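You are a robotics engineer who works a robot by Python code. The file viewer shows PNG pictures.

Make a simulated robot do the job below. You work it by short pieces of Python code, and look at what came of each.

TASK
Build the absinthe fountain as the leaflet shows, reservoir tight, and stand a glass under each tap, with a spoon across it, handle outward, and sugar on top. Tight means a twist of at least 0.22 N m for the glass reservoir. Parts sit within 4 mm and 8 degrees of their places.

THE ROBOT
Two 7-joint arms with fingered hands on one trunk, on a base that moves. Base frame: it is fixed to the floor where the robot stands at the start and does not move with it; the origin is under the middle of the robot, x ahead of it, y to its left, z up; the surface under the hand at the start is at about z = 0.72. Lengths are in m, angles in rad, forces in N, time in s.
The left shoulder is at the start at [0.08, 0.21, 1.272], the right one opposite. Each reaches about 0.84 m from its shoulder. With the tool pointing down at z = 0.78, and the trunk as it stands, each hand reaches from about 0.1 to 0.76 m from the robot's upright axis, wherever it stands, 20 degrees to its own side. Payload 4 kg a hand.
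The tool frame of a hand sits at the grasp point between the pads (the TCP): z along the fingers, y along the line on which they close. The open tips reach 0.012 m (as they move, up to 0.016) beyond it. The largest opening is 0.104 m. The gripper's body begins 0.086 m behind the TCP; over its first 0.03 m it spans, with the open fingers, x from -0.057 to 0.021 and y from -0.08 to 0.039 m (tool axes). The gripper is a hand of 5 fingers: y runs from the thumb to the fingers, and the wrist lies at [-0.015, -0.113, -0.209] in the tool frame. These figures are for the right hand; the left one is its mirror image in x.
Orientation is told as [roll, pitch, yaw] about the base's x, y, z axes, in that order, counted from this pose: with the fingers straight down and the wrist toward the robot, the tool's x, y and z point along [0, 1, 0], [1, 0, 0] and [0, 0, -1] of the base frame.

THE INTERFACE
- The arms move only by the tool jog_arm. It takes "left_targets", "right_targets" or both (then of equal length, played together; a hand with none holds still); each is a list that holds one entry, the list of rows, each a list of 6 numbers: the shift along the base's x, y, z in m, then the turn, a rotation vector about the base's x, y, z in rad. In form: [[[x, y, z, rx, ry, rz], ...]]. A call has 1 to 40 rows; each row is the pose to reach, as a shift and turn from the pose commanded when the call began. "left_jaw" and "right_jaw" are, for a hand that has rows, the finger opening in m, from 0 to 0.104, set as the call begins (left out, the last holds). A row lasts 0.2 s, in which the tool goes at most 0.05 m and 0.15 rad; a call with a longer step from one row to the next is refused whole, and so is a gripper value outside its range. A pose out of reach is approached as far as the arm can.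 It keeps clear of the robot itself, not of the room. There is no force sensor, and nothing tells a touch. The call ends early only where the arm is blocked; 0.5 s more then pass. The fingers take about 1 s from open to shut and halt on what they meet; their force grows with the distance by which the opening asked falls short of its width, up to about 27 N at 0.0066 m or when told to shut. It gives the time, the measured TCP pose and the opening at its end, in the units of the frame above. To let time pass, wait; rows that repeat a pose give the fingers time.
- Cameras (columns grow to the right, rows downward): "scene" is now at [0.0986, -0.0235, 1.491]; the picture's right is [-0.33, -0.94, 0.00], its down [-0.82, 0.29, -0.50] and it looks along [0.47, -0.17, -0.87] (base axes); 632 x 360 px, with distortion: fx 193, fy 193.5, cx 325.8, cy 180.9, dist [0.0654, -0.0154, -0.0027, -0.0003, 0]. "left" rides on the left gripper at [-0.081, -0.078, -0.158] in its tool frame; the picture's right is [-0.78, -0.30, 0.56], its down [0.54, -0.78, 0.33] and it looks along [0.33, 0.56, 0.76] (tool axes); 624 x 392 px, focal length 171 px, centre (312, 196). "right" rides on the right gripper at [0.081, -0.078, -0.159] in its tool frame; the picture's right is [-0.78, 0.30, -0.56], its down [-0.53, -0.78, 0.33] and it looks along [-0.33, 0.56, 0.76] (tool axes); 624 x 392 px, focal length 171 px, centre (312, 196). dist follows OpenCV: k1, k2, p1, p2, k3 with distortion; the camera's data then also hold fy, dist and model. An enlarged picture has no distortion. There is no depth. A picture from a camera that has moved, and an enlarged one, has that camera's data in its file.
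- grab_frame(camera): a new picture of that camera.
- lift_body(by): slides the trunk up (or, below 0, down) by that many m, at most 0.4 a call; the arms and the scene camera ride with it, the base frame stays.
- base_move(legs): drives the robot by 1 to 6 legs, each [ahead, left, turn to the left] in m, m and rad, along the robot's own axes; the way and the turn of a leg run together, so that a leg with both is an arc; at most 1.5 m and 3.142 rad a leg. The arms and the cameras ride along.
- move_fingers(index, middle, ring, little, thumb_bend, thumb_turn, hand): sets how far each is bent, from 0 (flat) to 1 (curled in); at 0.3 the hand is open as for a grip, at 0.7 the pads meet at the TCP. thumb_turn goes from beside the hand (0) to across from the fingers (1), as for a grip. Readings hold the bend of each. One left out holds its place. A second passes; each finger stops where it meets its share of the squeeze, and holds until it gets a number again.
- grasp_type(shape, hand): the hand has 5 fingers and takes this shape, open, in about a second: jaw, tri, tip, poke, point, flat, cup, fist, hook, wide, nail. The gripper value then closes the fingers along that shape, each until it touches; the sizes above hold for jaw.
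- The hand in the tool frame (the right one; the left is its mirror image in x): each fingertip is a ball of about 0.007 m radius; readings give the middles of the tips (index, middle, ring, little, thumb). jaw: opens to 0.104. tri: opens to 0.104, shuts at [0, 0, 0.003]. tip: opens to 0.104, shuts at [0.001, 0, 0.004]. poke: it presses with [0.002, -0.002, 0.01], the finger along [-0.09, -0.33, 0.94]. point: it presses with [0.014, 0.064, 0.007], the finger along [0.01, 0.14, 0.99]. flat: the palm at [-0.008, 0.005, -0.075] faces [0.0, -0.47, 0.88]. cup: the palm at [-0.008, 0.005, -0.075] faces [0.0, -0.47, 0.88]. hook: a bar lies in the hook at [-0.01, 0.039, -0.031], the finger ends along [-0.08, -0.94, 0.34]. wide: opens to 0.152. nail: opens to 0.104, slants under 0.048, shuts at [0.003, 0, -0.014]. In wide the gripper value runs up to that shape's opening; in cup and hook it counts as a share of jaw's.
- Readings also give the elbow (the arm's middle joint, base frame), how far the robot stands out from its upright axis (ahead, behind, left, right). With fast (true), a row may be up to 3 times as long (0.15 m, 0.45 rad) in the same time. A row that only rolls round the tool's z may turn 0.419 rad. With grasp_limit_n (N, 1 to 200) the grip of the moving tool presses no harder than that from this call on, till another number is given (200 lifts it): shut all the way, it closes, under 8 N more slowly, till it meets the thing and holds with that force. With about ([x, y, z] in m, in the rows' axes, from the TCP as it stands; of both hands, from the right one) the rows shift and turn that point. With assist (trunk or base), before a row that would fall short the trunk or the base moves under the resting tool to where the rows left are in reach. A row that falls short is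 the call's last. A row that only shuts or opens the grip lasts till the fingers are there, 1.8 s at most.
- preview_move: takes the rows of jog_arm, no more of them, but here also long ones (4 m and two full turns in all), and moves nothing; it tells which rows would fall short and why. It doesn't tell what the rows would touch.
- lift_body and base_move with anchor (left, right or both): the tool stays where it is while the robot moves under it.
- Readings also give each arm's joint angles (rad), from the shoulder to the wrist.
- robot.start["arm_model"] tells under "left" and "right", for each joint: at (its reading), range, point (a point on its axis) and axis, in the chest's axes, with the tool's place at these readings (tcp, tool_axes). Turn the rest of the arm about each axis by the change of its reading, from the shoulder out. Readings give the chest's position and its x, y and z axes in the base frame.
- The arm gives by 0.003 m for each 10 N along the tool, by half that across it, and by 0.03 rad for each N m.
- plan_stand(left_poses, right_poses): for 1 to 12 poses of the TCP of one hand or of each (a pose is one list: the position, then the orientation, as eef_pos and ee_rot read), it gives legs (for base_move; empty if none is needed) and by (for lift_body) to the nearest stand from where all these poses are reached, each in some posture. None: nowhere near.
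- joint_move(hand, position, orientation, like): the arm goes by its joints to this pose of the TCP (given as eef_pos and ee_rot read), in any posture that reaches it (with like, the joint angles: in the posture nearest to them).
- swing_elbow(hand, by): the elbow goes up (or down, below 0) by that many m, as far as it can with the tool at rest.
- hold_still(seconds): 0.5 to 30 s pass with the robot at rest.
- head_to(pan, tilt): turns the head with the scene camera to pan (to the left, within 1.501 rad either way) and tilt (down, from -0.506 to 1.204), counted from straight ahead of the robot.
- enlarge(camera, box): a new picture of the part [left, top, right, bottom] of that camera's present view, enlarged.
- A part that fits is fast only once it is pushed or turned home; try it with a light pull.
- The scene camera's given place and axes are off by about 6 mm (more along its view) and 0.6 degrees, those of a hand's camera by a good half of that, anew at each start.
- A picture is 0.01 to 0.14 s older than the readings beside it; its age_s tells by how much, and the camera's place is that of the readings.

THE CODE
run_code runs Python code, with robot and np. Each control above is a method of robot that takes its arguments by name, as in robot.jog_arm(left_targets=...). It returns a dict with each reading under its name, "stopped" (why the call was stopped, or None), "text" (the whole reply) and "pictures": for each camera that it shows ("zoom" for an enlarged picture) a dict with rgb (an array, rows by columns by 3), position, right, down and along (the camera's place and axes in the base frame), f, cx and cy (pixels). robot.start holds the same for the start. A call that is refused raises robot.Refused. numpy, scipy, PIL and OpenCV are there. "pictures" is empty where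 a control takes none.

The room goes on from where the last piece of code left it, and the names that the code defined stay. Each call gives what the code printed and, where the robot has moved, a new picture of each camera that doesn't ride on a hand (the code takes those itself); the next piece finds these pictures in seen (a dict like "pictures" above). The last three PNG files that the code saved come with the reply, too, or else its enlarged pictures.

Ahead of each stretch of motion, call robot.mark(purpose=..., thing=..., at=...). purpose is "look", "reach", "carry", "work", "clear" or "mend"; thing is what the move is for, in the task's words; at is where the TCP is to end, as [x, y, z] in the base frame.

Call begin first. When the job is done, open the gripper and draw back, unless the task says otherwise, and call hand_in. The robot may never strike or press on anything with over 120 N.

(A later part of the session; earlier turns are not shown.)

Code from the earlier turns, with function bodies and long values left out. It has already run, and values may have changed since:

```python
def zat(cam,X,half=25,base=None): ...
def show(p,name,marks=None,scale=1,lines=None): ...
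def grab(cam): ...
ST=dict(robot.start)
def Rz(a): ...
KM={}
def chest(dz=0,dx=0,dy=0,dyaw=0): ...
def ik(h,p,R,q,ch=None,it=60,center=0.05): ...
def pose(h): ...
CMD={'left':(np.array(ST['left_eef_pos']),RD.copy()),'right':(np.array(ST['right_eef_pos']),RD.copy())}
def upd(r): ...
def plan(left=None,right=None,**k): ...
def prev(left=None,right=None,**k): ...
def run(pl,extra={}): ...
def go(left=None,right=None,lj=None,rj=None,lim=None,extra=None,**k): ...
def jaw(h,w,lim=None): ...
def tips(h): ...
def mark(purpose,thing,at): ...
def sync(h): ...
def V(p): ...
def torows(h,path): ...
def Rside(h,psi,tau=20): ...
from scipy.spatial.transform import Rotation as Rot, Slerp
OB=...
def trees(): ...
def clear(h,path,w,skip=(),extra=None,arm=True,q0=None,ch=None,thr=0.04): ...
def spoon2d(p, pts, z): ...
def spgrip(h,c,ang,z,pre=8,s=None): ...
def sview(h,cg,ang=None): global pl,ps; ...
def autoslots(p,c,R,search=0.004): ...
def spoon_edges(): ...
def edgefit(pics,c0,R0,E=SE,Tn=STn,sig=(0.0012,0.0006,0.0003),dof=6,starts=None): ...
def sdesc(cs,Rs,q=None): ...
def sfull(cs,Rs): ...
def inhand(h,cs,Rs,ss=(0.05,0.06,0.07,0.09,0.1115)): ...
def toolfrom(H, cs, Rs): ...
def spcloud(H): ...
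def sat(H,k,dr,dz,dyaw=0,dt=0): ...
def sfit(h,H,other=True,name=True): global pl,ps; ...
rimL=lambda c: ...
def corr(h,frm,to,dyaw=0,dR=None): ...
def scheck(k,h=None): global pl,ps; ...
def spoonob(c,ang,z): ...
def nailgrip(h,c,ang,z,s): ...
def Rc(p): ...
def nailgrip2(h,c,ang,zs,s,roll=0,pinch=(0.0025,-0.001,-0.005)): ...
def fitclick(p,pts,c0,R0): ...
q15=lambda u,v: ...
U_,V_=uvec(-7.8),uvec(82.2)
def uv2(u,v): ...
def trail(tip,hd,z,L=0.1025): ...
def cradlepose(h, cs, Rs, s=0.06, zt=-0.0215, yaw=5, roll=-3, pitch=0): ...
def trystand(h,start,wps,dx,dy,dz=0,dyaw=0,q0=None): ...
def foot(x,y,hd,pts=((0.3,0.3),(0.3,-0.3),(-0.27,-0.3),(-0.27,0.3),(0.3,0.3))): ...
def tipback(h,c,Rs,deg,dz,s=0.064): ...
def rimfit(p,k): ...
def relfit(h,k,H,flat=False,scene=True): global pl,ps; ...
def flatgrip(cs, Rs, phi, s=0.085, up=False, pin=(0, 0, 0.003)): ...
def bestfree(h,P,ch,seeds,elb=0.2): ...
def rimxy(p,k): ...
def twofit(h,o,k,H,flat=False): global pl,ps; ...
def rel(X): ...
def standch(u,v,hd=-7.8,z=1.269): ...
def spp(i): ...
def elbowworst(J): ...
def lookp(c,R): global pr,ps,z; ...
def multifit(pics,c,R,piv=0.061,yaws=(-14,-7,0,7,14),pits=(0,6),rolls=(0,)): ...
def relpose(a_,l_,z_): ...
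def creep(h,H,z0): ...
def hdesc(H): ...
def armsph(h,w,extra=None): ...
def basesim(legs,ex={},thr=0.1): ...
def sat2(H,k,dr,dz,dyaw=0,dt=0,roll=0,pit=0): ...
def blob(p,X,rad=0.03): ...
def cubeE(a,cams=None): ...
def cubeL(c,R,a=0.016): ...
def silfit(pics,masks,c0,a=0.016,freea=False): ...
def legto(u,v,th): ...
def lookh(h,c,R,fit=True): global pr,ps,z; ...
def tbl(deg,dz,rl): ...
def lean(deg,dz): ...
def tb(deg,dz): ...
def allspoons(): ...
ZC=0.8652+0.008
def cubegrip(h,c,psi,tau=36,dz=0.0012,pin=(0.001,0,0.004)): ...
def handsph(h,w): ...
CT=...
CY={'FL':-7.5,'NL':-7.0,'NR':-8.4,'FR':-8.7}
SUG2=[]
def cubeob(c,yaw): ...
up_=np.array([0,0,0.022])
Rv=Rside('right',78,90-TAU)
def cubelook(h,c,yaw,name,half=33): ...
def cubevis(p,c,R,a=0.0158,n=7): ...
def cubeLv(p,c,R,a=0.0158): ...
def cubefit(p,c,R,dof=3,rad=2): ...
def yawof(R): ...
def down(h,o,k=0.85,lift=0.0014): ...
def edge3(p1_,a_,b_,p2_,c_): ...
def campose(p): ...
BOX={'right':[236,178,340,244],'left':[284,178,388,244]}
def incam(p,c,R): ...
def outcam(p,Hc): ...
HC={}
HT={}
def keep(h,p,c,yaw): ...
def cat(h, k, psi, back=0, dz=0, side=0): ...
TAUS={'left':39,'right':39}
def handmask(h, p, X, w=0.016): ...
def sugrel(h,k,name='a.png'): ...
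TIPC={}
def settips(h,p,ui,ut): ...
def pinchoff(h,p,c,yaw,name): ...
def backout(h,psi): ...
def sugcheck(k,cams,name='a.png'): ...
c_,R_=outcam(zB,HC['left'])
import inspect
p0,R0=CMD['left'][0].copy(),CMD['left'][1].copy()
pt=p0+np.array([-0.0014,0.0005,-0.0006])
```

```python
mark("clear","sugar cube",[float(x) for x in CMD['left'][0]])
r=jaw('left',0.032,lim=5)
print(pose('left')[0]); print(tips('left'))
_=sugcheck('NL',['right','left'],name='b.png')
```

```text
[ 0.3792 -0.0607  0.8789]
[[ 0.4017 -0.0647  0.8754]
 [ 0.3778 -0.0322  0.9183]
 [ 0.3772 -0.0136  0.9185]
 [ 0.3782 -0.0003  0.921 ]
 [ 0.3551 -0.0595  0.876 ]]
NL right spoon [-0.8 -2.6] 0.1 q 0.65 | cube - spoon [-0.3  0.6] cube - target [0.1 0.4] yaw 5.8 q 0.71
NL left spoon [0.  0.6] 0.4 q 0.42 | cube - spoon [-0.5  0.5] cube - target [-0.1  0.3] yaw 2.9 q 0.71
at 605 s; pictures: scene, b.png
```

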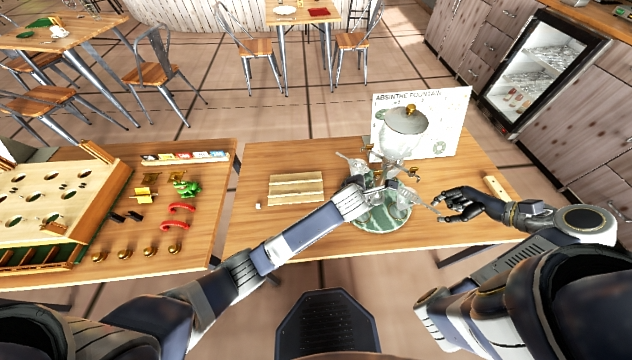

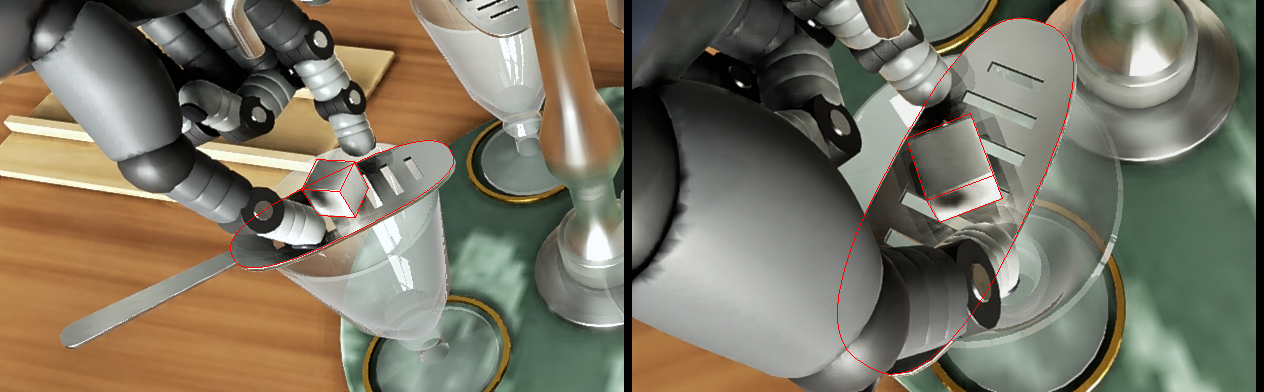

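```python
import dis
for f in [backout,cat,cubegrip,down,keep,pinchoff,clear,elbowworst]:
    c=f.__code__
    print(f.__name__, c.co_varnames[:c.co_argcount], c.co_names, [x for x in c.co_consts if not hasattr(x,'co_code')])
print(list(OB.keys()))
print(SUG2, TAUS)
```

```text
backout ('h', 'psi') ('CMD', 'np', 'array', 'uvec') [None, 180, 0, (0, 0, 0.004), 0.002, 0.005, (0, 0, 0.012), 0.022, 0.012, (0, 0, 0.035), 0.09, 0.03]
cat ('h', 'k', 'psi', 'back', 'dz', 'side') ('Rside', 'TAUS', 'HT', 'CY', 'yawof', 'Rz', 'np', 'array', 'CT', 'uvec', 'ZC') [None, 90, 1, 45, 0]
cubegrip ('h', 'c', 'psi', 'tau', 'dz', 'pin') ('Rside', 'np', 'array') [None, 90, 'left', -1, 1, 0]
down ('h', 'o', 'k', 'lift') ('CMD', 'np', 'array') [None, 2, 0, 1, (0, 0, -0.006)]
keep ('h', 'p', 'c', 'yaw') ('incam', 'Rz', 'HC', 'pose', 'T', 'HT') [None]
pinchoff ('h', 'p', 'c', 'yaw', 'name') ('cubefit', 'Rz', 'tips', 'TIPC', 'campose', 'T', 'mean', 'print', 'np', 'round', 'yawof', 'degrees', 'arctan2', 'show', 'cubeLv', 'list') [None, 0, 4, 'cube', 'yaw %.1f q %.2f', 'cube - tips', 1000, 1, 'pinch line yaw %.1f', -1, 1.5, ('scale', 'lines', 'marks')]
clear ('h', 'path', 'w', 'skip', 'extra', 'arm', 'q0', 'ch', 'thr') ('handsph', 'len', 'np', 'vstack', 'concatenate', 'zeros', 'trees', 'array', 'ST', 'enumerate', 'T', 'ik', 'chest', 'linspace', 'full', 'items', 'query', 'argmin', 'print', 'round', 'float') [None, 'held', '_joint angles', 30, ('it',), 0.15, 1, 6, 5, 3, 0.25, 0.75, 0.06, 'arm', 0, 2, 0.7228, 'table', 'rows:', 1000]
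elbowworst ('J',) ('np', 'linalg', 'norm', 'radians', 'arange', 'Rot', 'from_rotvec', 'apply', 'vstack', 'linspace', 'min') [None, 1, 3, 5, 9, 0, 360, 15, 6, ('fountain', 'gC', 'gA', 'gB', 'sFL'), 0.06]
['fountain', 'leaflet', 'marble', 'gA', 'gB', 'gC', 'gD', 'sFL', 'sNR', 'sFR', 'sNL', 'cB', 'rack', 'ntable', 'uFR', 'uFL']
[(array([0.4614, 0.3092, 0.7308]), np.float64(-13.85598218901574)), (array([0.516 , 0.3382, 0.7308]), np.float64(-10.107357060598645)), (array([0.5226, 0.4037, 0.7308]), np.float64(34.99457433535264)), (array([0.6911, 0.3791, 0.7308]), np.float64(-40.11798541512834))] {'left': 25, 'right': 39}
at 605 s; pictures: none, as the robot has not moved
```

```python
OB['uNL']=cubeob(np.array([CT['NL'][0],CT['NL'][1],ZC]),CY['NL']+3)
print(type(OB['uNL']), np.shape(OB['uNL']), np.shape(OB['uFL']))
bo=backout('left',-97.8)
for p,R in bo: print(p)
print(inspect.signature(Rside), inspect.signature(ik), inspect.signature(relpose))
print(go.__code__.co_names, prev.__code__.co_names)
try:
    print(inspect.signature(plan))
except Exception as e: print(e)
print(type(trees), list(trees.keys()) if isinstance(trees,dict) else None)
```

```text
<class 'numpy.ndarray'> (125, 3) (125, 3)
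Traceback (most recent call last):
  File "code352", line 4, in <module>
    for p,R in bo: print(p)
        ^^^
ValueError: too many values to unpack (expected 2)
at 605 s; pictures: none, as the robot has not moved
```

```python
for e in bo: print(e[0], e[2:])
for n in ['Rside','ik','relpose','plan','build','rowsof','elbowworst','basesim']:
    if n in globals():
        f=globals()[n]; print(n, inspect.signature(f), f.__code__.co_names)
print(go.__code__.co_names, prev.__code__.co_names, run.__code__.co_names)
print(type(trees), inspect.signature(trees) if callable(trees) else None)
```

```text
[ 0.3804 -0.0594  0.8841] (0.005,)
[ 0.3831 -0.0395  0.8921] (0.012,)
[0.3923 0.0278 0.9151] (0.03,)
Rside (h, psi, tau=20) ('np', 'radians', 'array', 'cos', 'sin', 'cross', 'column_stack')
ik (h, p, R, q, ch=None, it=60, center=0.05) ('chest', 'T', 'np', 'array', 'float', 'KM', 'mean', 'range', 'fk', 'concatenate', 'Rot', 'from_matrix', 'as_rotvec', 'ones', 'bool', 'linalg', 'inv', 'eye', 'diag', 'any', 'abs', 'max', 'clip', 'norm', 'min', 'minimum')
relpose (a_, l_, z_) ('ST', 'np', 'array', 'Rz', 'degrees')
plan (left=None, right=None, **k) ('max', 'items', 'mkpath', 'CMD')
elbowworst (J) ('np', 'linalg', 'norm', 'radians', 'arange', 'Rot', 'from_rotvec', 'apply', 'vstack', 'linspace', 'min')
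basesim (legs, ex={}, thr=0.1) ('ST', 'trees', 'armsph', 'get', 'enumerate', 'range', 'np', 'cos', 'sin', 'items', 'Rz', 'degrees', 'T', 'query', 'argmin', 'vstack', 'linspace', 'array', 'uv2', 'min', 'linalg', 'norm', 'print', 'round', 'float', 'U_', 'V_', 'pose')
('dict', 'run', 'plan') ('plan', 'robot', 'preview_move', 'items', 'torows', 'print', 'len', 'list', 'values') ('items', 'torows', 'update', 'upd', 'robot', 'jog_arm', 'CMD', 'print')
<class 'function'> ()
at 605 s; pictures: none, as the robot has not moved
```

```python
Lmid=(np.array([0.40,0.22,0.955]),Rside('left',-80,30))
Lpark=(np.array([0.40,0.60,0.98]),Rside('left',-20,35))
Lpath=bo+[Lmid,Lpark]
pl_=prev(left=Lpath)
print({k:len(v) for k,v in pl_.items()})
clear('left',pl_['left'],0.032,thr=0.03)
cB,yB=SUG2[1]
gB=cubegrip('right',cB,yB+90,39)
print(gB[0], Rv.round(2))
print('up_',up_)
```

```text
22 rows: every row is in reach
left fingertips at the last pose, as now bent (base frame): [[0.41, 0.62, 0.976], [0.356, 0.611, 0.999], [0.34, 0.614, 0.99], [0.329, 0.618, 0.984], [0.393, 0.576, 0.977]]
{'left': 22}
left 22 rows: {'fountain': (20, 'palm', 0), 'gC': (12, 'tip', 0), 'sNL': (7, 'tip', 0), 'uNL': (5, 'thumb', 1)}
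[0.5154 0.335  0.7345] [[ 0.16  0.98  0.13]
 [ 0.76 -0.21  0.62]
 [ 0.63  0.   -0.78]]
up_ [0.    0.    0.022]
at 605 s; pictures: scene
```

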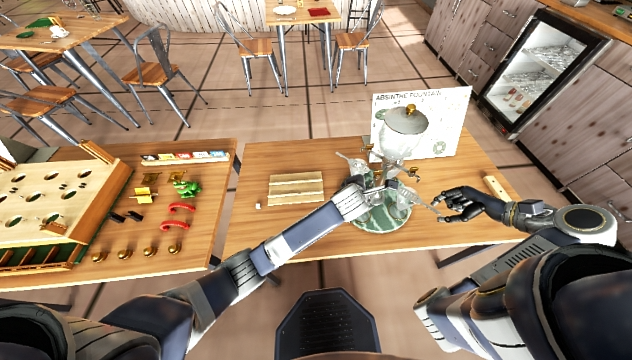

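```python
mark("clear","sugar cube",[float(x) for x in Lpark[0]])
r=run(pl_)
print(pose('left')[0])
_=sugcheck('NL',['right','scene'],name='b.png')
```

```text
[0.3992 0.6022 0.9792]
NL right spoon [2.3 0.6] 0.1 q 0.70 | cube - spoon [-0.1  0.7] cube - target [0.3 0.5] yaw 5.9 q 0.56
NL scene spoon [0.3 1. ] 0.4 q 0.64 | cube - spoon [-0.7  0.7] cube - target [-0.3  0.5] yaw 1.0 q 0.68
at 610 s; pictures: scene, b.png
```

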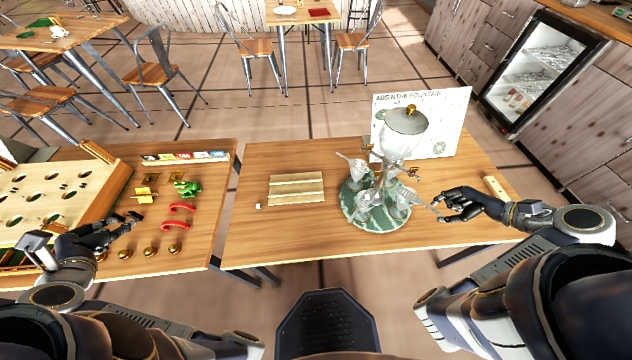

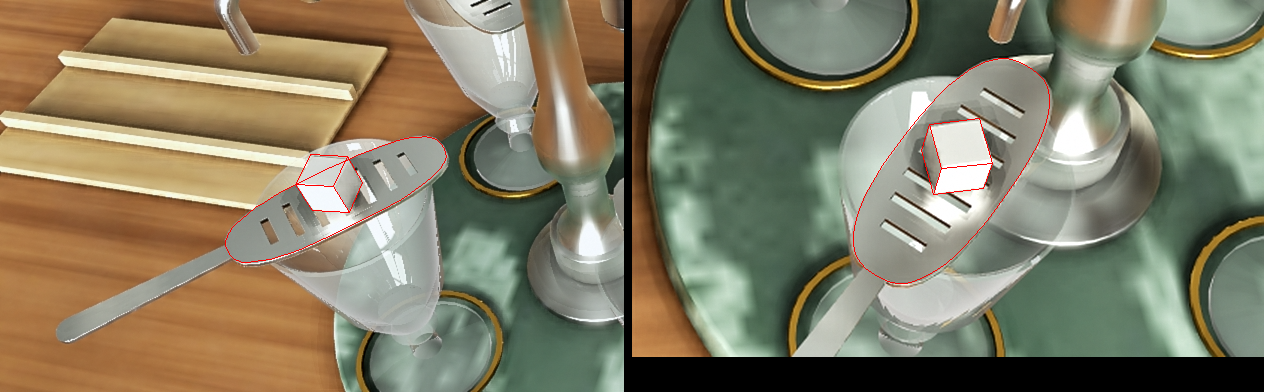

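```python
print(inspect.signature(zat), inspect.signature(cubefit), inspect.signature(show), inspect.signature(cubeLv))
p=zat('scene',cB,half=26)
fit=cubefit(p,cB,Rz(yB))
print(fit)
show(p,'a.png',scale=1.5,lines=cubeLv(p,cB,Rz(yB))) if False else show(p,'a.png',scale=1.5)
for tau in [34,36,39,42]:
    g=cubegrip('right',cB,yB+90,tau)
    print(tau,end=' ')
    clear('right',[g],0.032,skip=('cB',),thr=0.03,arm=False)
```

```text
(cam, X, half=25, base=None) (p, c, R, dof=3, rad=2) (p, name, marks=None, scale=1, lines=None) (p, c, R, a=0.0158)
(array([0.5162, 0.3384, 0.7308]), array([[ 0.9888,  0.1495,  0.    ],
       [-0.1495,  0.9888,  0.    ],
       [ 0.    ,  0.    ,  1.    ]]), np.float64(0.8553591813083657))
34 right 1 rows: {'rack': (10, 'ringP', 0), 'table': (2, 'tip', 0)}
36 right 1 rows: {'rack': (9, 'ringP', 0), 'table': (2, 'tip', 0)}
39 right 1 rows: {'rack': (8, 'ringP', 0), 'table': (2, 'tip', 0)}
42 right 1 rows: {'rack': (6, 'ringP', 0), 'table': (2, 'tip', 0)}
at 610 s; pictures: a.png
```

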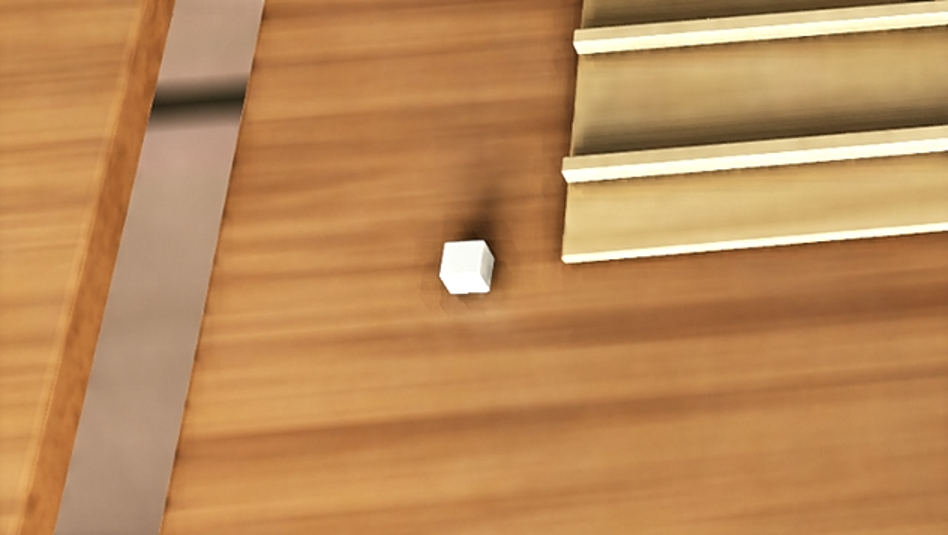

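```python
cB=fit[0].copy(); yB2=yawof(fit[1]); print(cB,yB2)
yB=(yB+yB2)/2 if abs(yB-yB2)<5 else yB
for tau in [30,33,36,39,42]:
    g=cubegrip('right',np.array([*CT['NR'],ZC]),82,tau)
    print(tau,end=' ')
    clear('right',[g],0.032,thr=0.03,arm=False)
for tau in [30,33,36,39]:
    g=cubegrip('right',cB,yB+90,tau)
    path=[(np.array([*uv2(0.275,0.12)[:2],0.945]),Rv),(np.array([*uv2(0.36,0.31)[:2],0.84]),Rside('right',yB+90,tau+5)),(g[0]+up_,g[1],0.02),(g[0],g[1],0.01)]
    pl_=prev(right=path)
    print(tau,end=' '); clear('right',pl_['right'],0.032,skip=('cB',),thr=0.04)
```

```text
[0.5162 0.3384 0.7308] -8.598311622315817
30 right 1 rows: {'fountain': (26, 'palm', 0), 'gD': (11, 'thumb', 0), 'sNR': (3, 'tip', 0)}
33 right 1 rows: {'fountain': (29, 'prox', 0), 'gD': (11, 'thumb', 0), 'sNR': (3, 'tip', 0)}
36 right 1 rows: {'gD': (11, 'thumb', 0), 'sNR': (3, 'tip', 0)}
39 right 1 rows: {'gD': (11, 'thumb', 0), 'sNR': (3, 'tip', 0)}
42 right 1 rows: {'gD': (11, 'thumb', 0), 'sNR': (3, 'tip', 0)}
26 rows: right hand would fall short: row 23, 24, 25, 26 (row 23: joint 1 at its end (1 is at the shoulder); short by 0.006 m and 0.017 rad; another posture of the arm reaches the last pose; with assist the robot looks for a place from which the rows are in reach)
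right fingertips at the last pose, as now bent (base frame): [[0.538, 0.335, 0.73], [0.506, 0.306, 0.77], [0.5, 0.289, 0.769], [0.496, 0.277, 0.77], [0.492, 0.342, 0.731]]
30 right 26 rows: {'rack': (12, 'ringP', 25), 'table': (2, 'tip', 25)}
26 rows: right hand would fall short: row 23, 24, 25, 26 (row 23: joint 1 at its end (1 is at the shoulder); short by 0.006 m and 0.017 rad; another posture of the arm reaches the last pose; with assist the robot looks for a place from which the rows are in reach)
right fingertips at the last pose, as now bent (base frame): [[0.538, 0.335, 0.73], [0.506, 0.304, 0.768], [0.5, 0.287, 0.766], [0.496, 0.275, 0.766], [0.492, 0.342, 0.731]]
33 right 26 rows: {'rack': (11, 'ringP', 25), 'table': (2, 'tip', 25)}
26 rows: right hand would fall short: row 23, 24, 25, 26 (row 23: joint 1 at its end (1 is at the shoulder); short by 0.006 m and 0.0 rad; another posture of the arm reaches the last pose; with assist the robot looks for a place from which the rows are in reach)
right fingertips at the last pose, as now bent (base frame): [[0.538, 0.335, 0.73], [0.506, 0.302, 0.766], [0.5, 0.286, 0.763], [0.496, 0.273, 0.762], [0.492, 0.342, 0.731]]
36 right 26 rows: {'rack': (9, 'ringP', 25), 'table': (2, 'tip', 25)}
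26 rows: right hand would fall short: row 23, 24, 25, 26 (row 23: joint 1 at its end (1 is at the shoulder); short by 0.006 m and 0.0 rad; another posture of the arm reaches the last pose; with assist the robot looks for a place from which the rows are in reach)
right fingertips at the last pose, as now bent (base frame): [[0.538, 0.335, 0.73], [0.505, 0.301, 0.764], [0.499, 0.284, 0.76], [0.495, 0.271, 0.759], [0.492, 0.342, 0.731]]
39 right 26 rows: {'rack': (7, 'ringP', 25), 'table': (2, 'tip', 25)}
at 610 s; pictures: scene
```

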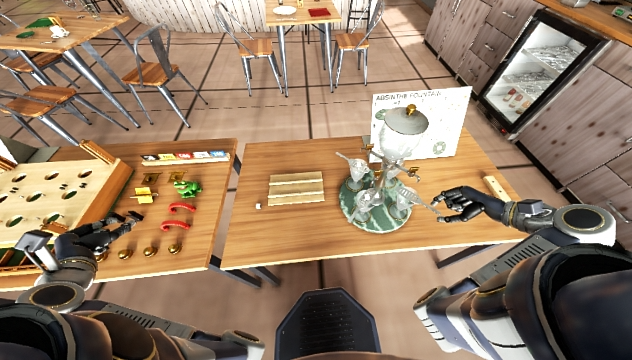

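```python
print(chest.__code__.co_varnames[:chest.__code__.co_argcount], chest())
print([k for k in ST.keys()])
tau=35
g=cubegrip('right',cB,yB+90,tau)
path=[(np.array([*uv2(0.275,0.12)[:2],0.945]),Rv),(np.array([*uv2(0.36,0.31)[:2],0.84]),Rside('right',yB+90,tau+5)),(g[0]+up_,g[1],0.02),(g[0],g[1],0.01)]
pl_=plan(right=path)
q0=np.array(ST['right_joint angles']); print(q0)
print(KM['right'].keys() if isinstance(KM['right'],dict) else type(KM['right']))
print(ik('right',pl_['right'][0][0],pl_['right'][0][1],q0))
```

```text
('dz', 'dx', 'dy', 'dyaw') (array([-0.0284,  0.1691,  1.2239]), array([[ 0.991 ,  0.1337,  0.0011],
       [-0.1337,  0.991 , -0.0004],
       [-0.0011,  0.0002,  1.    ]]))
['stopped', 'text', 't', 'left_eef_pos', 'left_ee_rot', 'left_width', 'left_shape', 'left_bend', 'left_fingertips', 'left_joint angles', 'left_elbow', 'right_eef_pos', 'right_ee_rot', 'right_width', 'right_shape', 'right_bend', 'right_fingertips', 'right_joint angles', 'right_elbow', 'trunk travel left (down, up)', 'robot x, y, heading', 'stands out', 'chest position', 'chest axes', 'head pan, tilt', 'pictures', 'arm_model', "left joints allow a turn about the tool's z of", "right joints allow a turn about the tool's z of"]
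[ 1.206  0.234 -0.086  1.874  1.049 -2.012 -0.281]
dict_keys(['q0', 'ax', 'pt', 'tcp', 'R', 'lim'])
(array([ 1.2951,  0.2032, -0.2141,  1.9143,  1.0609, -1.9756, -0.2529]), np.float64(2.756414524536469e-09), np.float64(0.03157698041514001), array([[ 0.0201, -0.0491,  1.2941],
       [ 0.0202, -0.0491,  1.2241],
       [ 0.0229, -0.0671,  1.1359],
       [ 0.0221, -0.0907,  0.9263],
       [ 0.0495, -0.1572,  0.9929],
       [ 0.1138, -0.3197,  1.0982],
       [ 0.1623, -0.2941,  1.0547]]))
at 610 s; pictures: none, as the robot has not moved
```

```python
lim=np.array(KM['right']['lim']); print(lim.T)
gN=cubegrip('right',np.array([*CT['NR'],ZC]),82,tau)
def track(path,q,ch):
    worst=9; 
    for p_,R_ in [(e[0],e[1]) for e in path]:
        q,e,m,J=ik('right',p_,R_,q,ch=ch)
    return q,e,J
for kw in [dict(),dict(dz=-0.04),dict(dz=-0.08),dict(dy=0.05),dict(dy=0.08),dict(dy=0.12),dict(dyaw=0.1),dict(dyaw=0.15),dict(dy=0.06,dyaw=0.06)]:
    ch=chest(**kw)
    q,e,J=track(pl_['right'],q0,ch)
    q2,e2,J2=track(pl_['right'][::-1]+[gN],q,ch)
    print(kw,'pick',q.round(2),'%.4f'%e,'elbow',J[3].round(2),'| place',q2.round(2),'%.4f'%e2)
```

```text
[[-1.8675 -1.1519 -2.5656  0.0349 -2.8623 -2.0071 -3.002 ]
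 [ 1.8675  2.1642  2.5656  2.5656  2.8623  2.0071  3.002 ]]
{} pick [-0.75  0.63 -0.06  0.63 -0.28 -0.43  1.27] 0.0000 elbow [0.15 0.04 0.97] | place [-1.41 -0.72  1.7   1.58  1.42 -1.14 -0.15] 0.0000
{'dz': -0.04} pick [-0.72  0.6  -0.13  0.81 -0.19 -0.58  1.22] 0.0000 elbow [0.15 0.03 0.93] | place [-1.44 -0.78  1.75  1.66  1.44 -1.2  -0.05] 0.0000
{'dz': -0.08} pick [-0.61  0.61 -0.33  0.95 -0.11 -0.72  1.25] 0.0000 elbow [0.16 0.02 0.89] | place [ 1.35  0.52 -0.72  1.72  1.14 -1.62 -0.06] 0.0000
{'dy': 0.05} pick [-0.63  0.51 -0.11  0.81 -0.1  -0.47  1.06] 0.0000 elbow [0.14 0.06 0.95] | place [-1.48 -0.81  1.77  1.42  1.55 -1.17 -0.27] 0.0000
{'dy': 0.08} pick [-0.58  0.45 -0.07  0.89  0.   -0.49  0.9 ] 0.0000 elbow [0.12 0.08 0.95] | place [-1.53 -0.86  1.81  1.3   1.62 -1.19 -0.35] 0.0000
{'dy': 0.12} pick [-0.52  0.39 -0.02  0.98  0.14 -0.51  0.69] 0.0000 elbow [0.11 0.11 0.94] | place [-1.59 -0.93  1.86  1.13  1.7  -1.22 -0.46] 0.0000
{'dyaw': 0.1} pick [-0.75  0.63 -0.06  0.63 -0.28 -0.43  1.27] 0.0000 elbow [0.15 0.04 0.97] | place [-1.41 -0.72  1.7   1.59  1.42 -1.14 -0.15] 0.0000
{'dyaw': 0.15} pick [-0.75  0.63 -0.06  0.63 -0.28 -0.43  1.27] 0.0000 elbow [0.15 0.04 0.97] | place [-1.41 -0.72  1.69  1.59  1.42 -1.15 -0.15] 0.0000
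{'dy': 0.06, 'dyaw': 0.06} pick [-0.61  0.49 -0.1   0.84 -0.06 -0.47  1.01] 0.0000 elbow [0.13 0.07 0.95] | place [-1.49 -0.83  1.78  1.38  1.57 -1.17 -0.3 ] 0.0000
at 610 s; pictures: none, as the robot has not moved
```

```python
def shifted(path,d,first=True):
    return [(e[0]+np.array(d),)+tuple(e[1:]) for e in path]
for d in [(0,0,0.03),(0,0,0.06),(0,-0.03,0),(0,-0.06,0),(0,-0.1,0),(-0.03,0,0),(0.03,-0.06,0)]:
    print(d,end=' ')
    pl2=plan(right=shifted(path,d)+[(g[0]+np.array(d)+[0,0.0,-0.004],g[1])])
    t_=robot.preview_move(right_targets=[torows('right',pl2['right'])] if np.ndim(torows('right',pl2['right']))==2 else torows('right',pl2['right']))['text']
    print(t_.split('\n')[0][:260])
```

```text
(0, 0, 0.03) right hand would fall short: row 9, 11, 12, 13, 14, 25, 26 (row 9: the arm would meet the robot's body; short by 0.024 m and 0.017 rad; another posture of the arm reaches the last pose; with assist the robot looks for a place from which the rows are in reach)
(0, 0, 0.06) right hand would fall short: row 8 (row 8: the arm would meet the robot's body; short by 0.022 m and 0.0 rad; another posture of the arm reaches the last pose; with assist the robot looks for a place from which the rows are in reach)
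(0, -0.03, 0) right hand would fall short: row 23, 24, 25 (row 23: joint 1 at its end (1 is at the shoulder); short by 0.012 m and 0.0 rad; another posture of the arm reaches the last pose; with assist the robot looks for a place from which the rows are in reach)
(0, -0.06, 0) right hand would fall short: row 22, 23, 24 (row 22: joint 1 at its end (1 is at the shoulder); short by 0.011 m and 0.0 rad; another posture of the arm reaches the last pose; with assist the robot looks for a place from which the rows are in reach)
(0, -0.1, 0) every row is in reach
(-0.03, 0, 0) right hand would fall short: row 9, 10, 11, 12, 13, 14, 15, 16, 17, 18, 19, 20, 21, 22, 23, 24, 25, 26 (row 9: the arm would meet the robot's body; short by 0.009 m and 0.0 rad; another posture of the arm reaches the last pose; with assist the robot looks for 
(0.03, -0.06, 0) every row is in reach
at 610 s; pictures: scene
```

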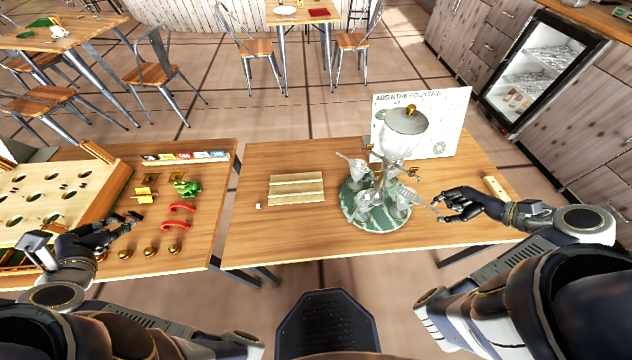

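```python
V3=np.array([V_[0],V_[1],0]); U3=np.array([U_[0],U_[1],0])
tau=35
g=cubegrip('right',cB,yB+90,tau)
gN=cubegrip('right',np.array([*CT['NR'],ZC]),82,tau)
P3=lambda u,v,z: np.array([*uv2(u,v)[:2],z])
def fullpath():
    a=[(P3(0.275,0.12,0.945),Rv),(P3(0.36,0.31,0.84),Rside('right',yB+90,tau+5)),(g[0]+up_,g[1]),(g[0]+[0,0,-0.004],g[1])]
    b=[(g[0]+[0,0,0.04],g[1]),(P3(0.36,0.31,0.84),Rside('right',yB+90,tau+5)),(P3(0.275,0.12,0.945),Rv),(P3(0.275,-0.14,0.945),Rv),(gN[0]-0.10*V3+[0,0,0.04]-0.03*U3,gN[1]),(gN[0]-0.03*V3+[0,0,0.012],gN[1]),(gN[0],gN[1])]
    return a+b
def rowsof(h,path):
    p0,R0=CMD[h]
    return [[*(e[0]-p0),*Rot.from_matrix(e[1]@R0.T).as_rotvec()] for e in path]
for du,dv in [(0,0.08),(0,0.10),(0,0.12),(-0.02,0.08),(-0.02,0.10),(-0.02,0.12),(-0.03,0.06),(-0.04,0.10)]:
    d=-(du*U3+dv*V3)
    rows=[[float(x) for x in r_] for r_ in rowsof('right',shifted(fullpath(),d))]
    t_=robot.preview_move(right_targets=[rows])['text']
    print((du,dv),t_.split('\n')[0][:200])
```

```text
(0, 0.08) right hand would fall short: row 7 (row 7: the arm would meet the robot's body; short by 0.219 m and 0.192 rad; another posture of the arm reaches the last pose; with assist the robot looks for a plac
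(0, 0.1) every row is in reach
(0, 0.12) every row is in reach
(-0.02, 0.08) every row is in reach
(-0.02, 0.1) every row is in reach
(-0.02, 0.12) every row is in reach
(-0.03, 0.06) every row is in reach
(-0.04, 0.1) every row is in reach
at 610 s; pictures: scene
```

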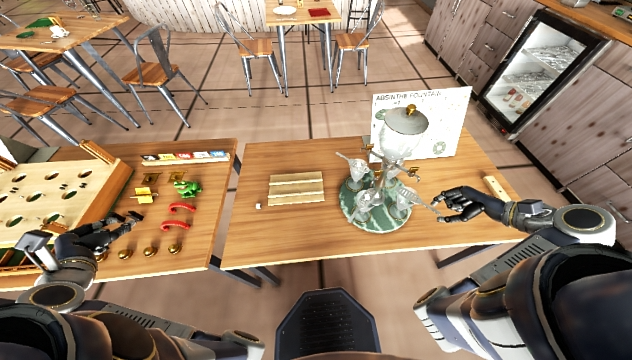

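```python
legs=[[-0.025,0.10,0.0]]
basesim(legs)
print(ST['left_elbow'],ST['right_elbow'],ST['stands out'])
print(tips('left')[:,2].min())
p=grab('left'); show(p,'a.png',scale=1.5)
```

```text
{('right', 'fountain'): (66, 'pip', 0, 1), ('right', 'gD'): (88, 'tip', 0, 0), ('right', 'sNR'): (81, 'litP', 0, 0)} leg 0.113
end [-0.045  0.274 -0.134] u -0.081 v 0.265 th 0.1
left [0.388 0.705 0.979]
right [ 0.242 -0.112  0.945]
[0.0572, 0.3434, 0.925] [0.0281, -0.0967, 0.9255] [0.387, 0.27, 0.544, 0.54]
0.977084825124541
at 610 s; pictures: a.png
```

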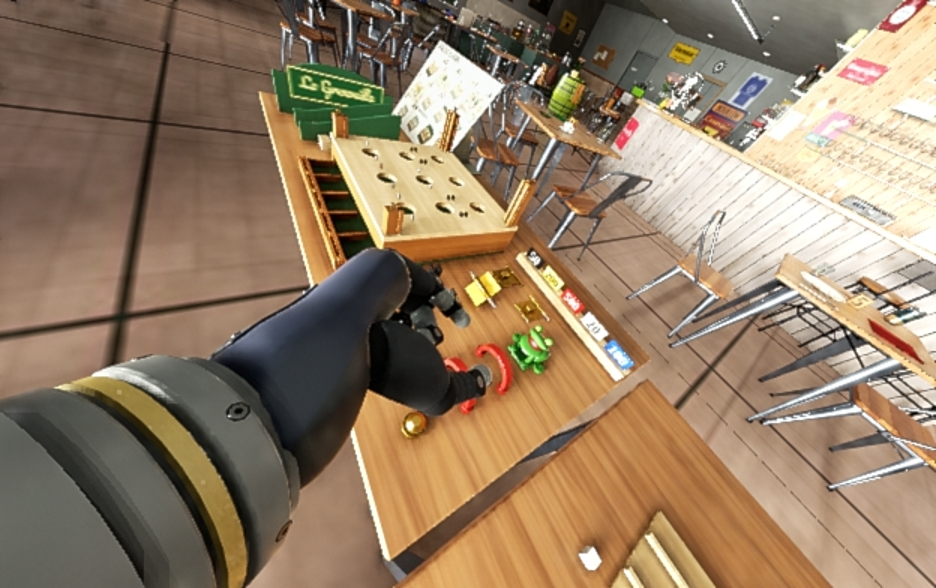

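```python
def ray_(p,u,v):
    d=np.array(p['along'])+(u-p['cx'])/p['f']*np.array(p['right'])+(v-p['cy'])/p['f']*np.array(p['down'])
    return np.array(p['position']),d
for (u,v),z in [((500,250),0.772),((420,262),0.772),((395,207),0.90),((395,207),0.95),((395,235),0.85),((515,230),0.85)]:
    o,d=ray_(p,u/1.5,v/1.5); X=o+d*(z-o[2])/d[2]
    print((u,v),z,X.round(3),'u %.3f v %.3f'%(X@U3,X@V3))
```

```text
(500, 250) 0.772 [0.779 0.833 0.772] u 0.659 v 0.931
(420, 262) 0.772 [0.557 0.86  0.772] u 0.436 v 0.928
(395, 207) 0.9 [0.492 0.875 0.9  ] u 0.369 v 0.933
(395, 207) 0.95 [0.45  0.808 0.95 ] u 0.337 v 0.861
(395, 235) 0.85 [0.494 0.867 0.85 ] u 0.372 v 0.926
(515, 230) 0.85 [0.767 0.817 0.85 ] u 0.649 v 0.914
at 610 s; pictures: none, as the robot has not moved
```

```python
mark("reach","sugar cube",[float(x) for x in g[0]+up_])
r=upd(robot.base_move(legs=legs)); sync('left'); sync('right')
print(ST['stopped'],ST['robot x, y, heading'],pose('right')[0],CMD['right'][0])
p=zat('scene',cB,half=26)
fit=cubefit(p,cB,Rz(yB)); print(fit[0],yawof(fit[1]),fit[2])
```

```text
None [-0.0414, 0.2735, -0.138] [ 0.2402 -0.1122  0.9452] [ 0.2402 -0.1122  0.9452]
[0.5163 0.3387 0.7308] -9.626936885936267 0.8732174062736696
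at 611 s; pictures: scene, 2075_zoom.png
```

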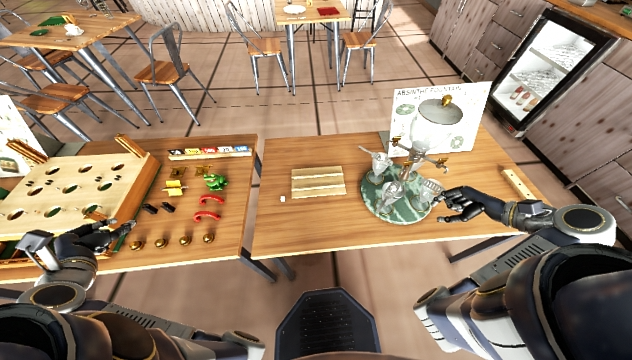

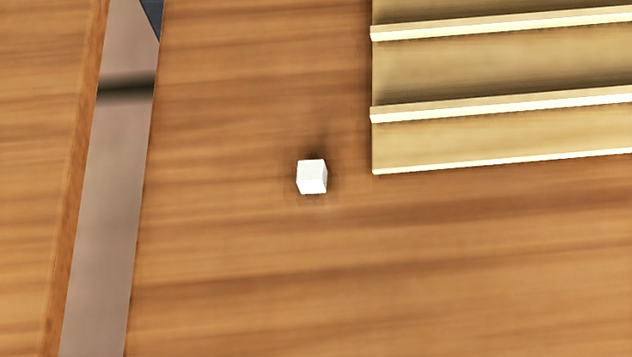

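```python
cB=fit[0].copy(); yB=-9.5
TAUS['right']=35
g=cubegrip('right',cB,yB+90,35)
path=[(P3(0.275,0.12,0.945),Rv),(P3(0.36,0.31,0.84),Rside('right',yB+90,40)),(g[0]+up_+[0,0,0.012],g[1]),(g[0]+up_,g[1],0.012)]
pl_=prev(right=path+[(g[0]+[0,0,-0.004],g[1],0.01)])
rows=[[float(x) for x in r_] for r_ in rowsof('right',fullpath())]
print(robot.preview_move(right_targets=[rows])['text'].split('\n')[0][:200])
pl_=prev(right=path)
clear('right',pl_['right'],0.032,thr=0.07)
print(TIPC)
```

```text
20 rows: every row is in reach
right fingertips at the last pose, as now bent (base frame): [[0.538, 0.333, 0.727], [0.506, 0.301, 0.763], [0.5, 0.284, 0.76], [0.496, 0.271, 0.76], [0.492, 0.34, 0.727]]
every row is in reach
18 rows: every row is in reach
right fingertips at the last pose, as now bent (base frame): [[0.538, 0.333, 0.753], [0.506, 0.301, 0.789], [0.5, 0.284, 0.786], [0.496, 0.271, 0.786], [0.492, 0.34, 0.753]]
right 18 rows: {'sNL': (64, 'litP', 6), 'cB': (14, 'thumb', 17), 'rack': (29, 'ringP', 17), 'table': (24, 'tip', 17)}
{'left': array([[-0.0045,  0.0213,  0.2075],
       [ 0.0096,  0.0563,  0.1808]])}
at 611 s; pictures: scene
```

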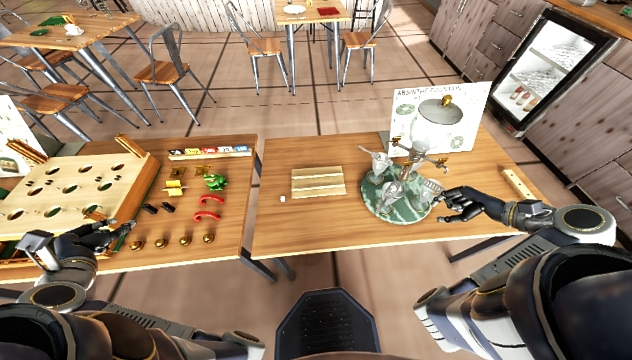

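```python
mark("reach","sugar cube",[float(x) for x in g[0]+up_])
r=run(pl_)
print(pose('right')[0],g[0]+up_, ST['right_joint angles'])
p=zat('right',cB+[0,0,0.008],half=33)
o=pinchoff('right',p,cB,yB,'a.png')
print(o)
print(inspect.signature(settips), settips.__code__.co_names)
```

```text
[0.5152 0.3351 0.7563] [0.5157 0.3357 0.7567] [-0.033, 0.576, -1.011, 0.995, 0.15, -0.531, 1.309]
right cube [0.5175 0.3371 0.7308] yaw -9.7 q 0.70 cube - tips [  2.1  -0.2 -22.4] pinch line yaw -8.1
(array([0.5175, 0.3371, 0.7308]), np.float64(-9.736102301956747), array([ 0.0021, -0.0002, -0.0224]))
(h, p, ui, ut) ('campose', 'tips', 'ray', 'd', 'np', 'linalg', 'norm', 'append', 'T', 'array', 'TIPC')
at 616 s; pictures: scene, a.png
```

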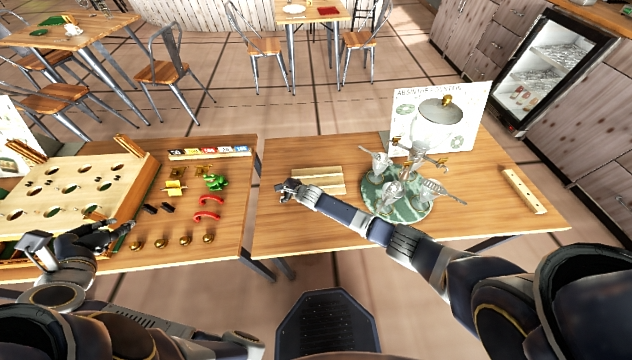

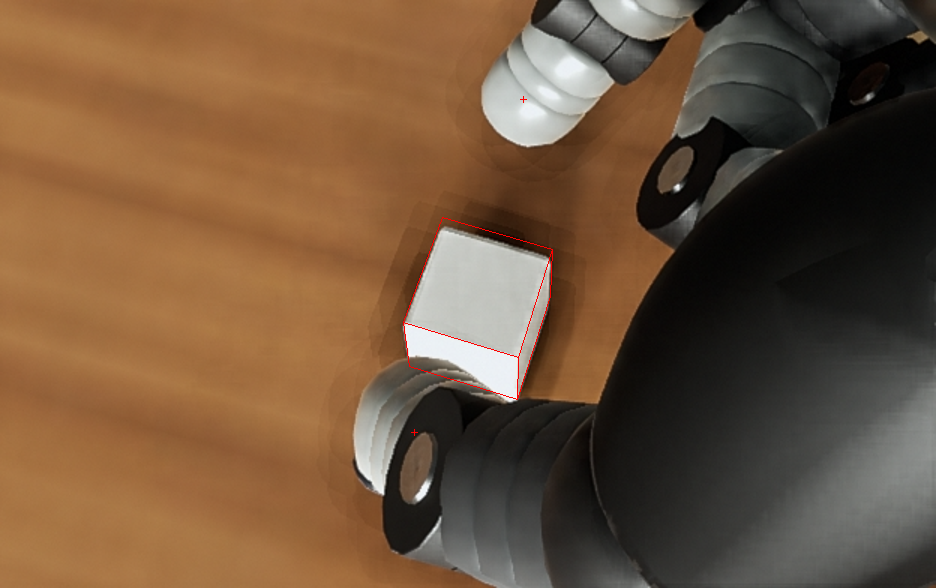

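```python
off=o[2]
dn=down('right',off)
for e in dn: print(e[0],e[2:])
pl_=prev(right=dn)
clear('right',pl_['right'],0.032,thr=0.02,arm=False)
```

```text
Traceback (most recent call last):
  File "code367", line 2, in <module>
    dn=down('right',off)
  File "code324", line 2, in down
    p1,R1=CMD[h]; s_=np.array([k*o[2][0],k*o[2][1],0])
                                 ~~~~^^^
IndexError: invalid index to scalar variable.
at 616 s; pictures: none, as the robot has not moved
```

```python
dn=down('right',o)
for e in dn: print(e[0],e[2:])
pl_=prev(right=dn)
clear('right',pl_['right'],0.032,thr=0.02,arm=False)
```

```text
[0.5175 0.3355 0.7507] ()
[0.5175 0.3355 0.7357] ()
3 rows: every row is in reach
right fingertips at the last pose, as now bent (base frame): [[0.54, 0.332, 0.732], [0.507, 0.301, 0.768], [0.502, 0.284, 0.765], [0.497, 0.271, 0.765], [0.494, 0.34, 0.732]]
right 3 rows: {'cB': (6, 'thumb', 2), 'rack': (9, 'ringP', 2), 'table': (3, 'tip', 2)}
at 616 s; pictures: scene
```

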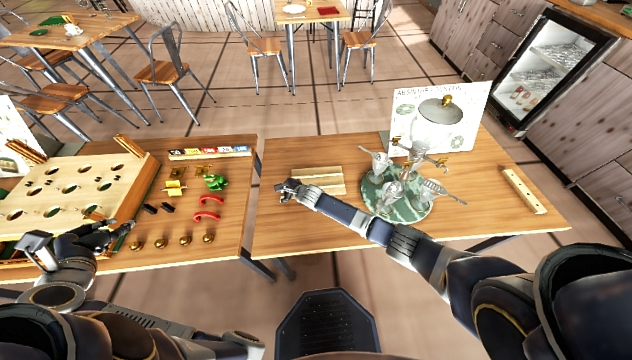

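```python
mark("reach","sugar cube",[float(x) for x in dn[-1][0]])
r=go(right=dn,v=0.01)
print(pose('right')[0])
p=zat('right',cB+[0,0,0.002],half=33)
o=pinchoff('right',p,o[0],o[1],'a.png')
```

```text
[0.5181 0.3345 0.7356]
right cube [0.5174 0.3368 0.7308] yaw -9.5 q 0.84 cube - tips [-0.9  0.  -1.7] pinch line yaw -8.0
at 617 s; pictures: scene, a.png
```

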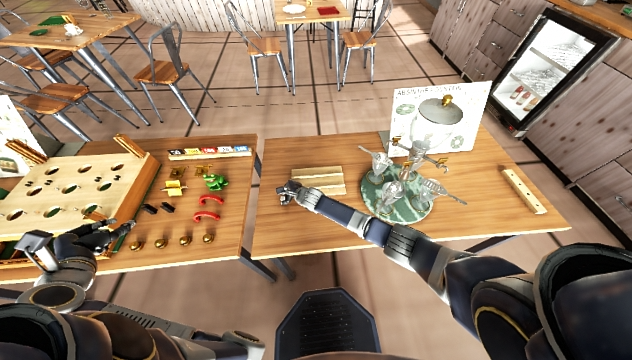

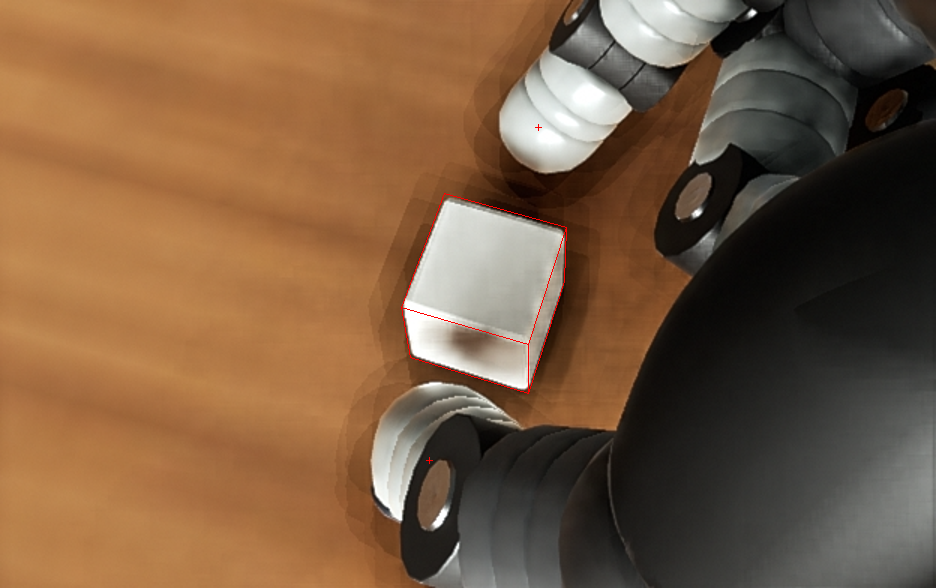

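```python
r=jaw('right',0.0,lim=5)
print(ST['right_width'],pose('right')[0]); print(tips('right')[[0,4]])
p=zat('right',cB+[0,0,0.002],half=33)
o=pinchoff('right',p,o[0],o[1],'a.png')
keep('right',p,o[0],o[1])
print(HT['right'])
```

```text
0.0129 [0.5181 0.3341 0.7357]
[[0.5285 0.3352 0.7333]
 [0.5033 0.3374 0.733 ]]
right cube [0.5169 0.3367 0.7308] yaw -5.2 q 0.57 cube - tips [ 0.9  0.4 -2.3] pinch line yaw -4.9
(array([-0.0009, -0.0016,  0.0054]), array([[ 0.0598,  0.8152,  0.5761],
       [ 0.9974, -0.0725, -0.001 ],
       [ 0.041 ,  0.5747, -0.8173]]))
at 619 s; pictures: scene, a.png
```

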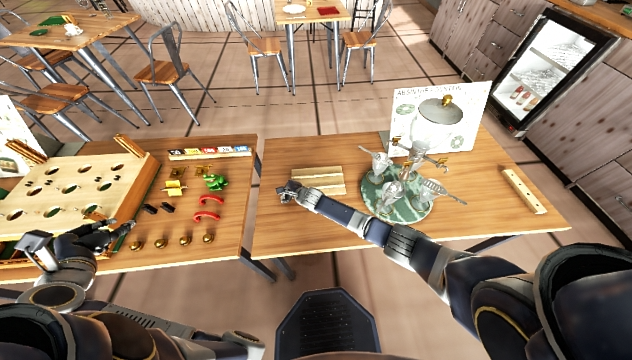

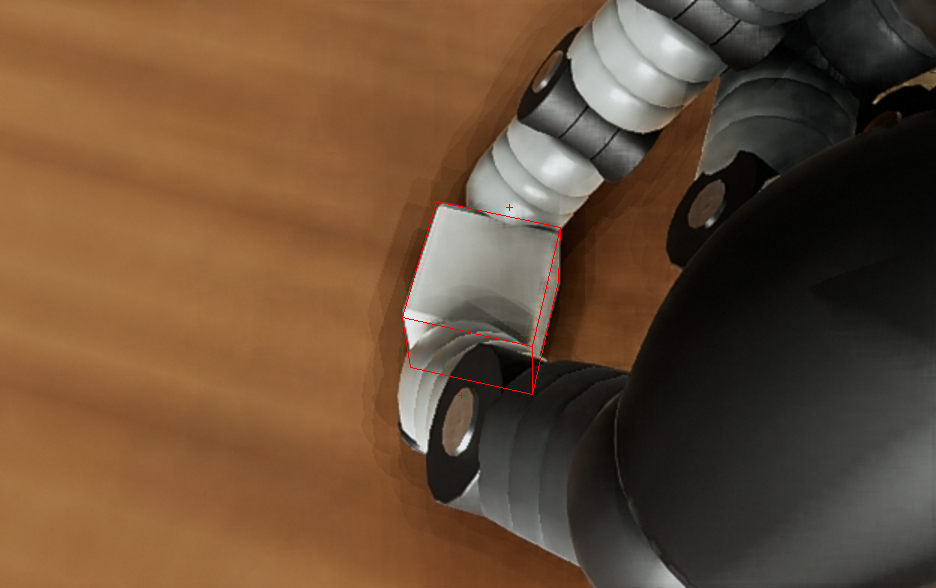

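```python
p0,R0=CMD['right'][0].copy(),CMD['right'][1].copy()
psi=82.2
a3=cat('right','NR',psi,0.10,0.045,0); a2=cat('right','NR',psi,0.03,0.016); a1=cat('right','NR',psi,0,0.008); a0=cat('right','NR',psi,0,0)
print(a3[0],a2[0],a1[0],a0[0], yawof(a0[1]@HT['right'][1]))
path=[(p0+[0,0,0.012],R0,0.008),(p0+[-0.005,0,0.04],R0,0.02),(P3(0.36,0.31,0.84),Rside('right',yB+90,40)),(P3(0.275,0.12,0.945),Rv),(P3(0.275,-0.14,0.945),Rv),(a3[0]-0.03*U3,a3[1]),(a2[0],a2[1],0.025),(a1[0],a1[1],0.01)]
pl_=plan(right=path); print(len(pl_['right']))
print(type(BOX), np.shape(BOX))
clear('right',pl_['right'],0.013,skip=('cB',),thr=0.07)
rows=[[float(x) for x in r_] for r_ in rowsof('right',path+[a0])]
print(robot.preview_move(right_targets=[rows])['text'].split('\n')[0][:200])
```

```text
[ 0.3448 -0.3117  0.9231] [ 0.3543 -0.2423  0.8941] [ 0.3584 -0.2126  0.8861] [ 0.3584 -0.2126  0.8781] -8.400000000000002
31
<class 'dict'> ()
right 31 rows: {'fountain': (27, 'prox', 30), 'gD': (21, 'tip', 27), 'sNR': (11, 'tip', 30), 'sNL': (62, 'litP', 11), 'rack': (11, 'ringP', 0), 'table': (6, 'tip', 0)}
every row is in reach
at 619 s; pictures: scene
```

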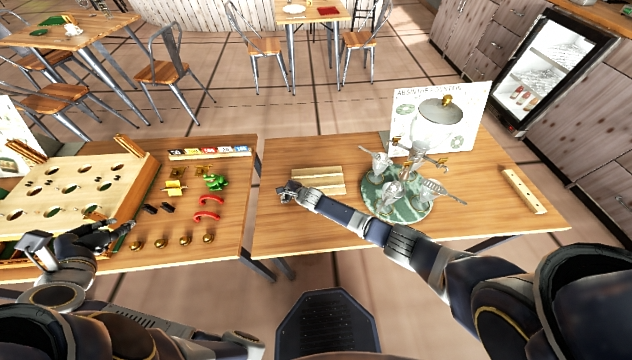

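```python
mark("carry","sugar cube",[float(x) for x in a0[0]])
r=go(right=path[:2])
pp,RR=pose('right'); cw=pp+RR@HT['right'][0]; Rw=RR@HT['right'][1]
print(ST['right_width'],cw)
p=zat('right',cw,half=33)
c_,R_=outcam(p,*HC['right'])
show(p,'a.png',scale=1.5,lines=cubeLv(p,c_,R_))
```

```text
0.0129 [0.5115 0.335  0.7691]
Traceback (most recent call last):
  File "code372", line 6, in <module>
    c_,R_=outcam(p,*HC['right'])
          ~~~~~~^^^^^^^^^^^^^^^^
TypeError: outcam() takes 2 positional arguments but 3 were given
at 620 s; pictures: scene, 2099_zoom.png
```

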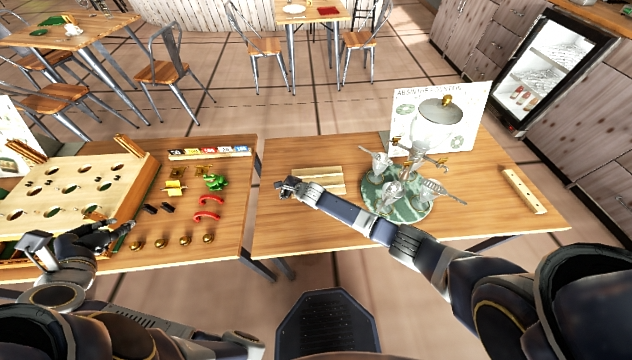

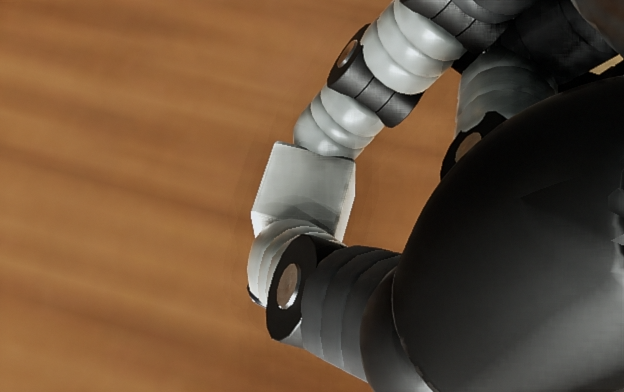

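```python
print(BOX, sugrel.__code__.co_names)
c_,R_=outcam(p,HC['right'])
f2=cubefit(p,c_,R_); print((f2[0]-c_)*1000,yawof(f2[1])-yawof(R_),f2[2])
show(p,'a.png',scale=1.5,lines=cubeLv(p,c_,R_))
```

```text
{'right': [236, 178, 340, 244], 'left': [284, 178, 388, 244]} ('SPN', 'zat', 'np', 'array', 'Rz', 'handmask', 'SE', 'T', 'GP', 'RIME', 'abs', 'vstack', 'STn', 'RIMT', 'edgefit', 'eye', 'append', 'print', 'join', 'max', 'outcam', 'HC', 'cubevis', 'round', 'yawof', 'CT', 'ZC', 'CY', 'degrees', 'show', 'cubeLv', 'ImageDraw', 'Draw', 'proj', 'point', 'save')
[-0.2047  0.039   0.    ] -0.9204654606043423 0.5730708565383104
at 620 s; pictures: a.png
```

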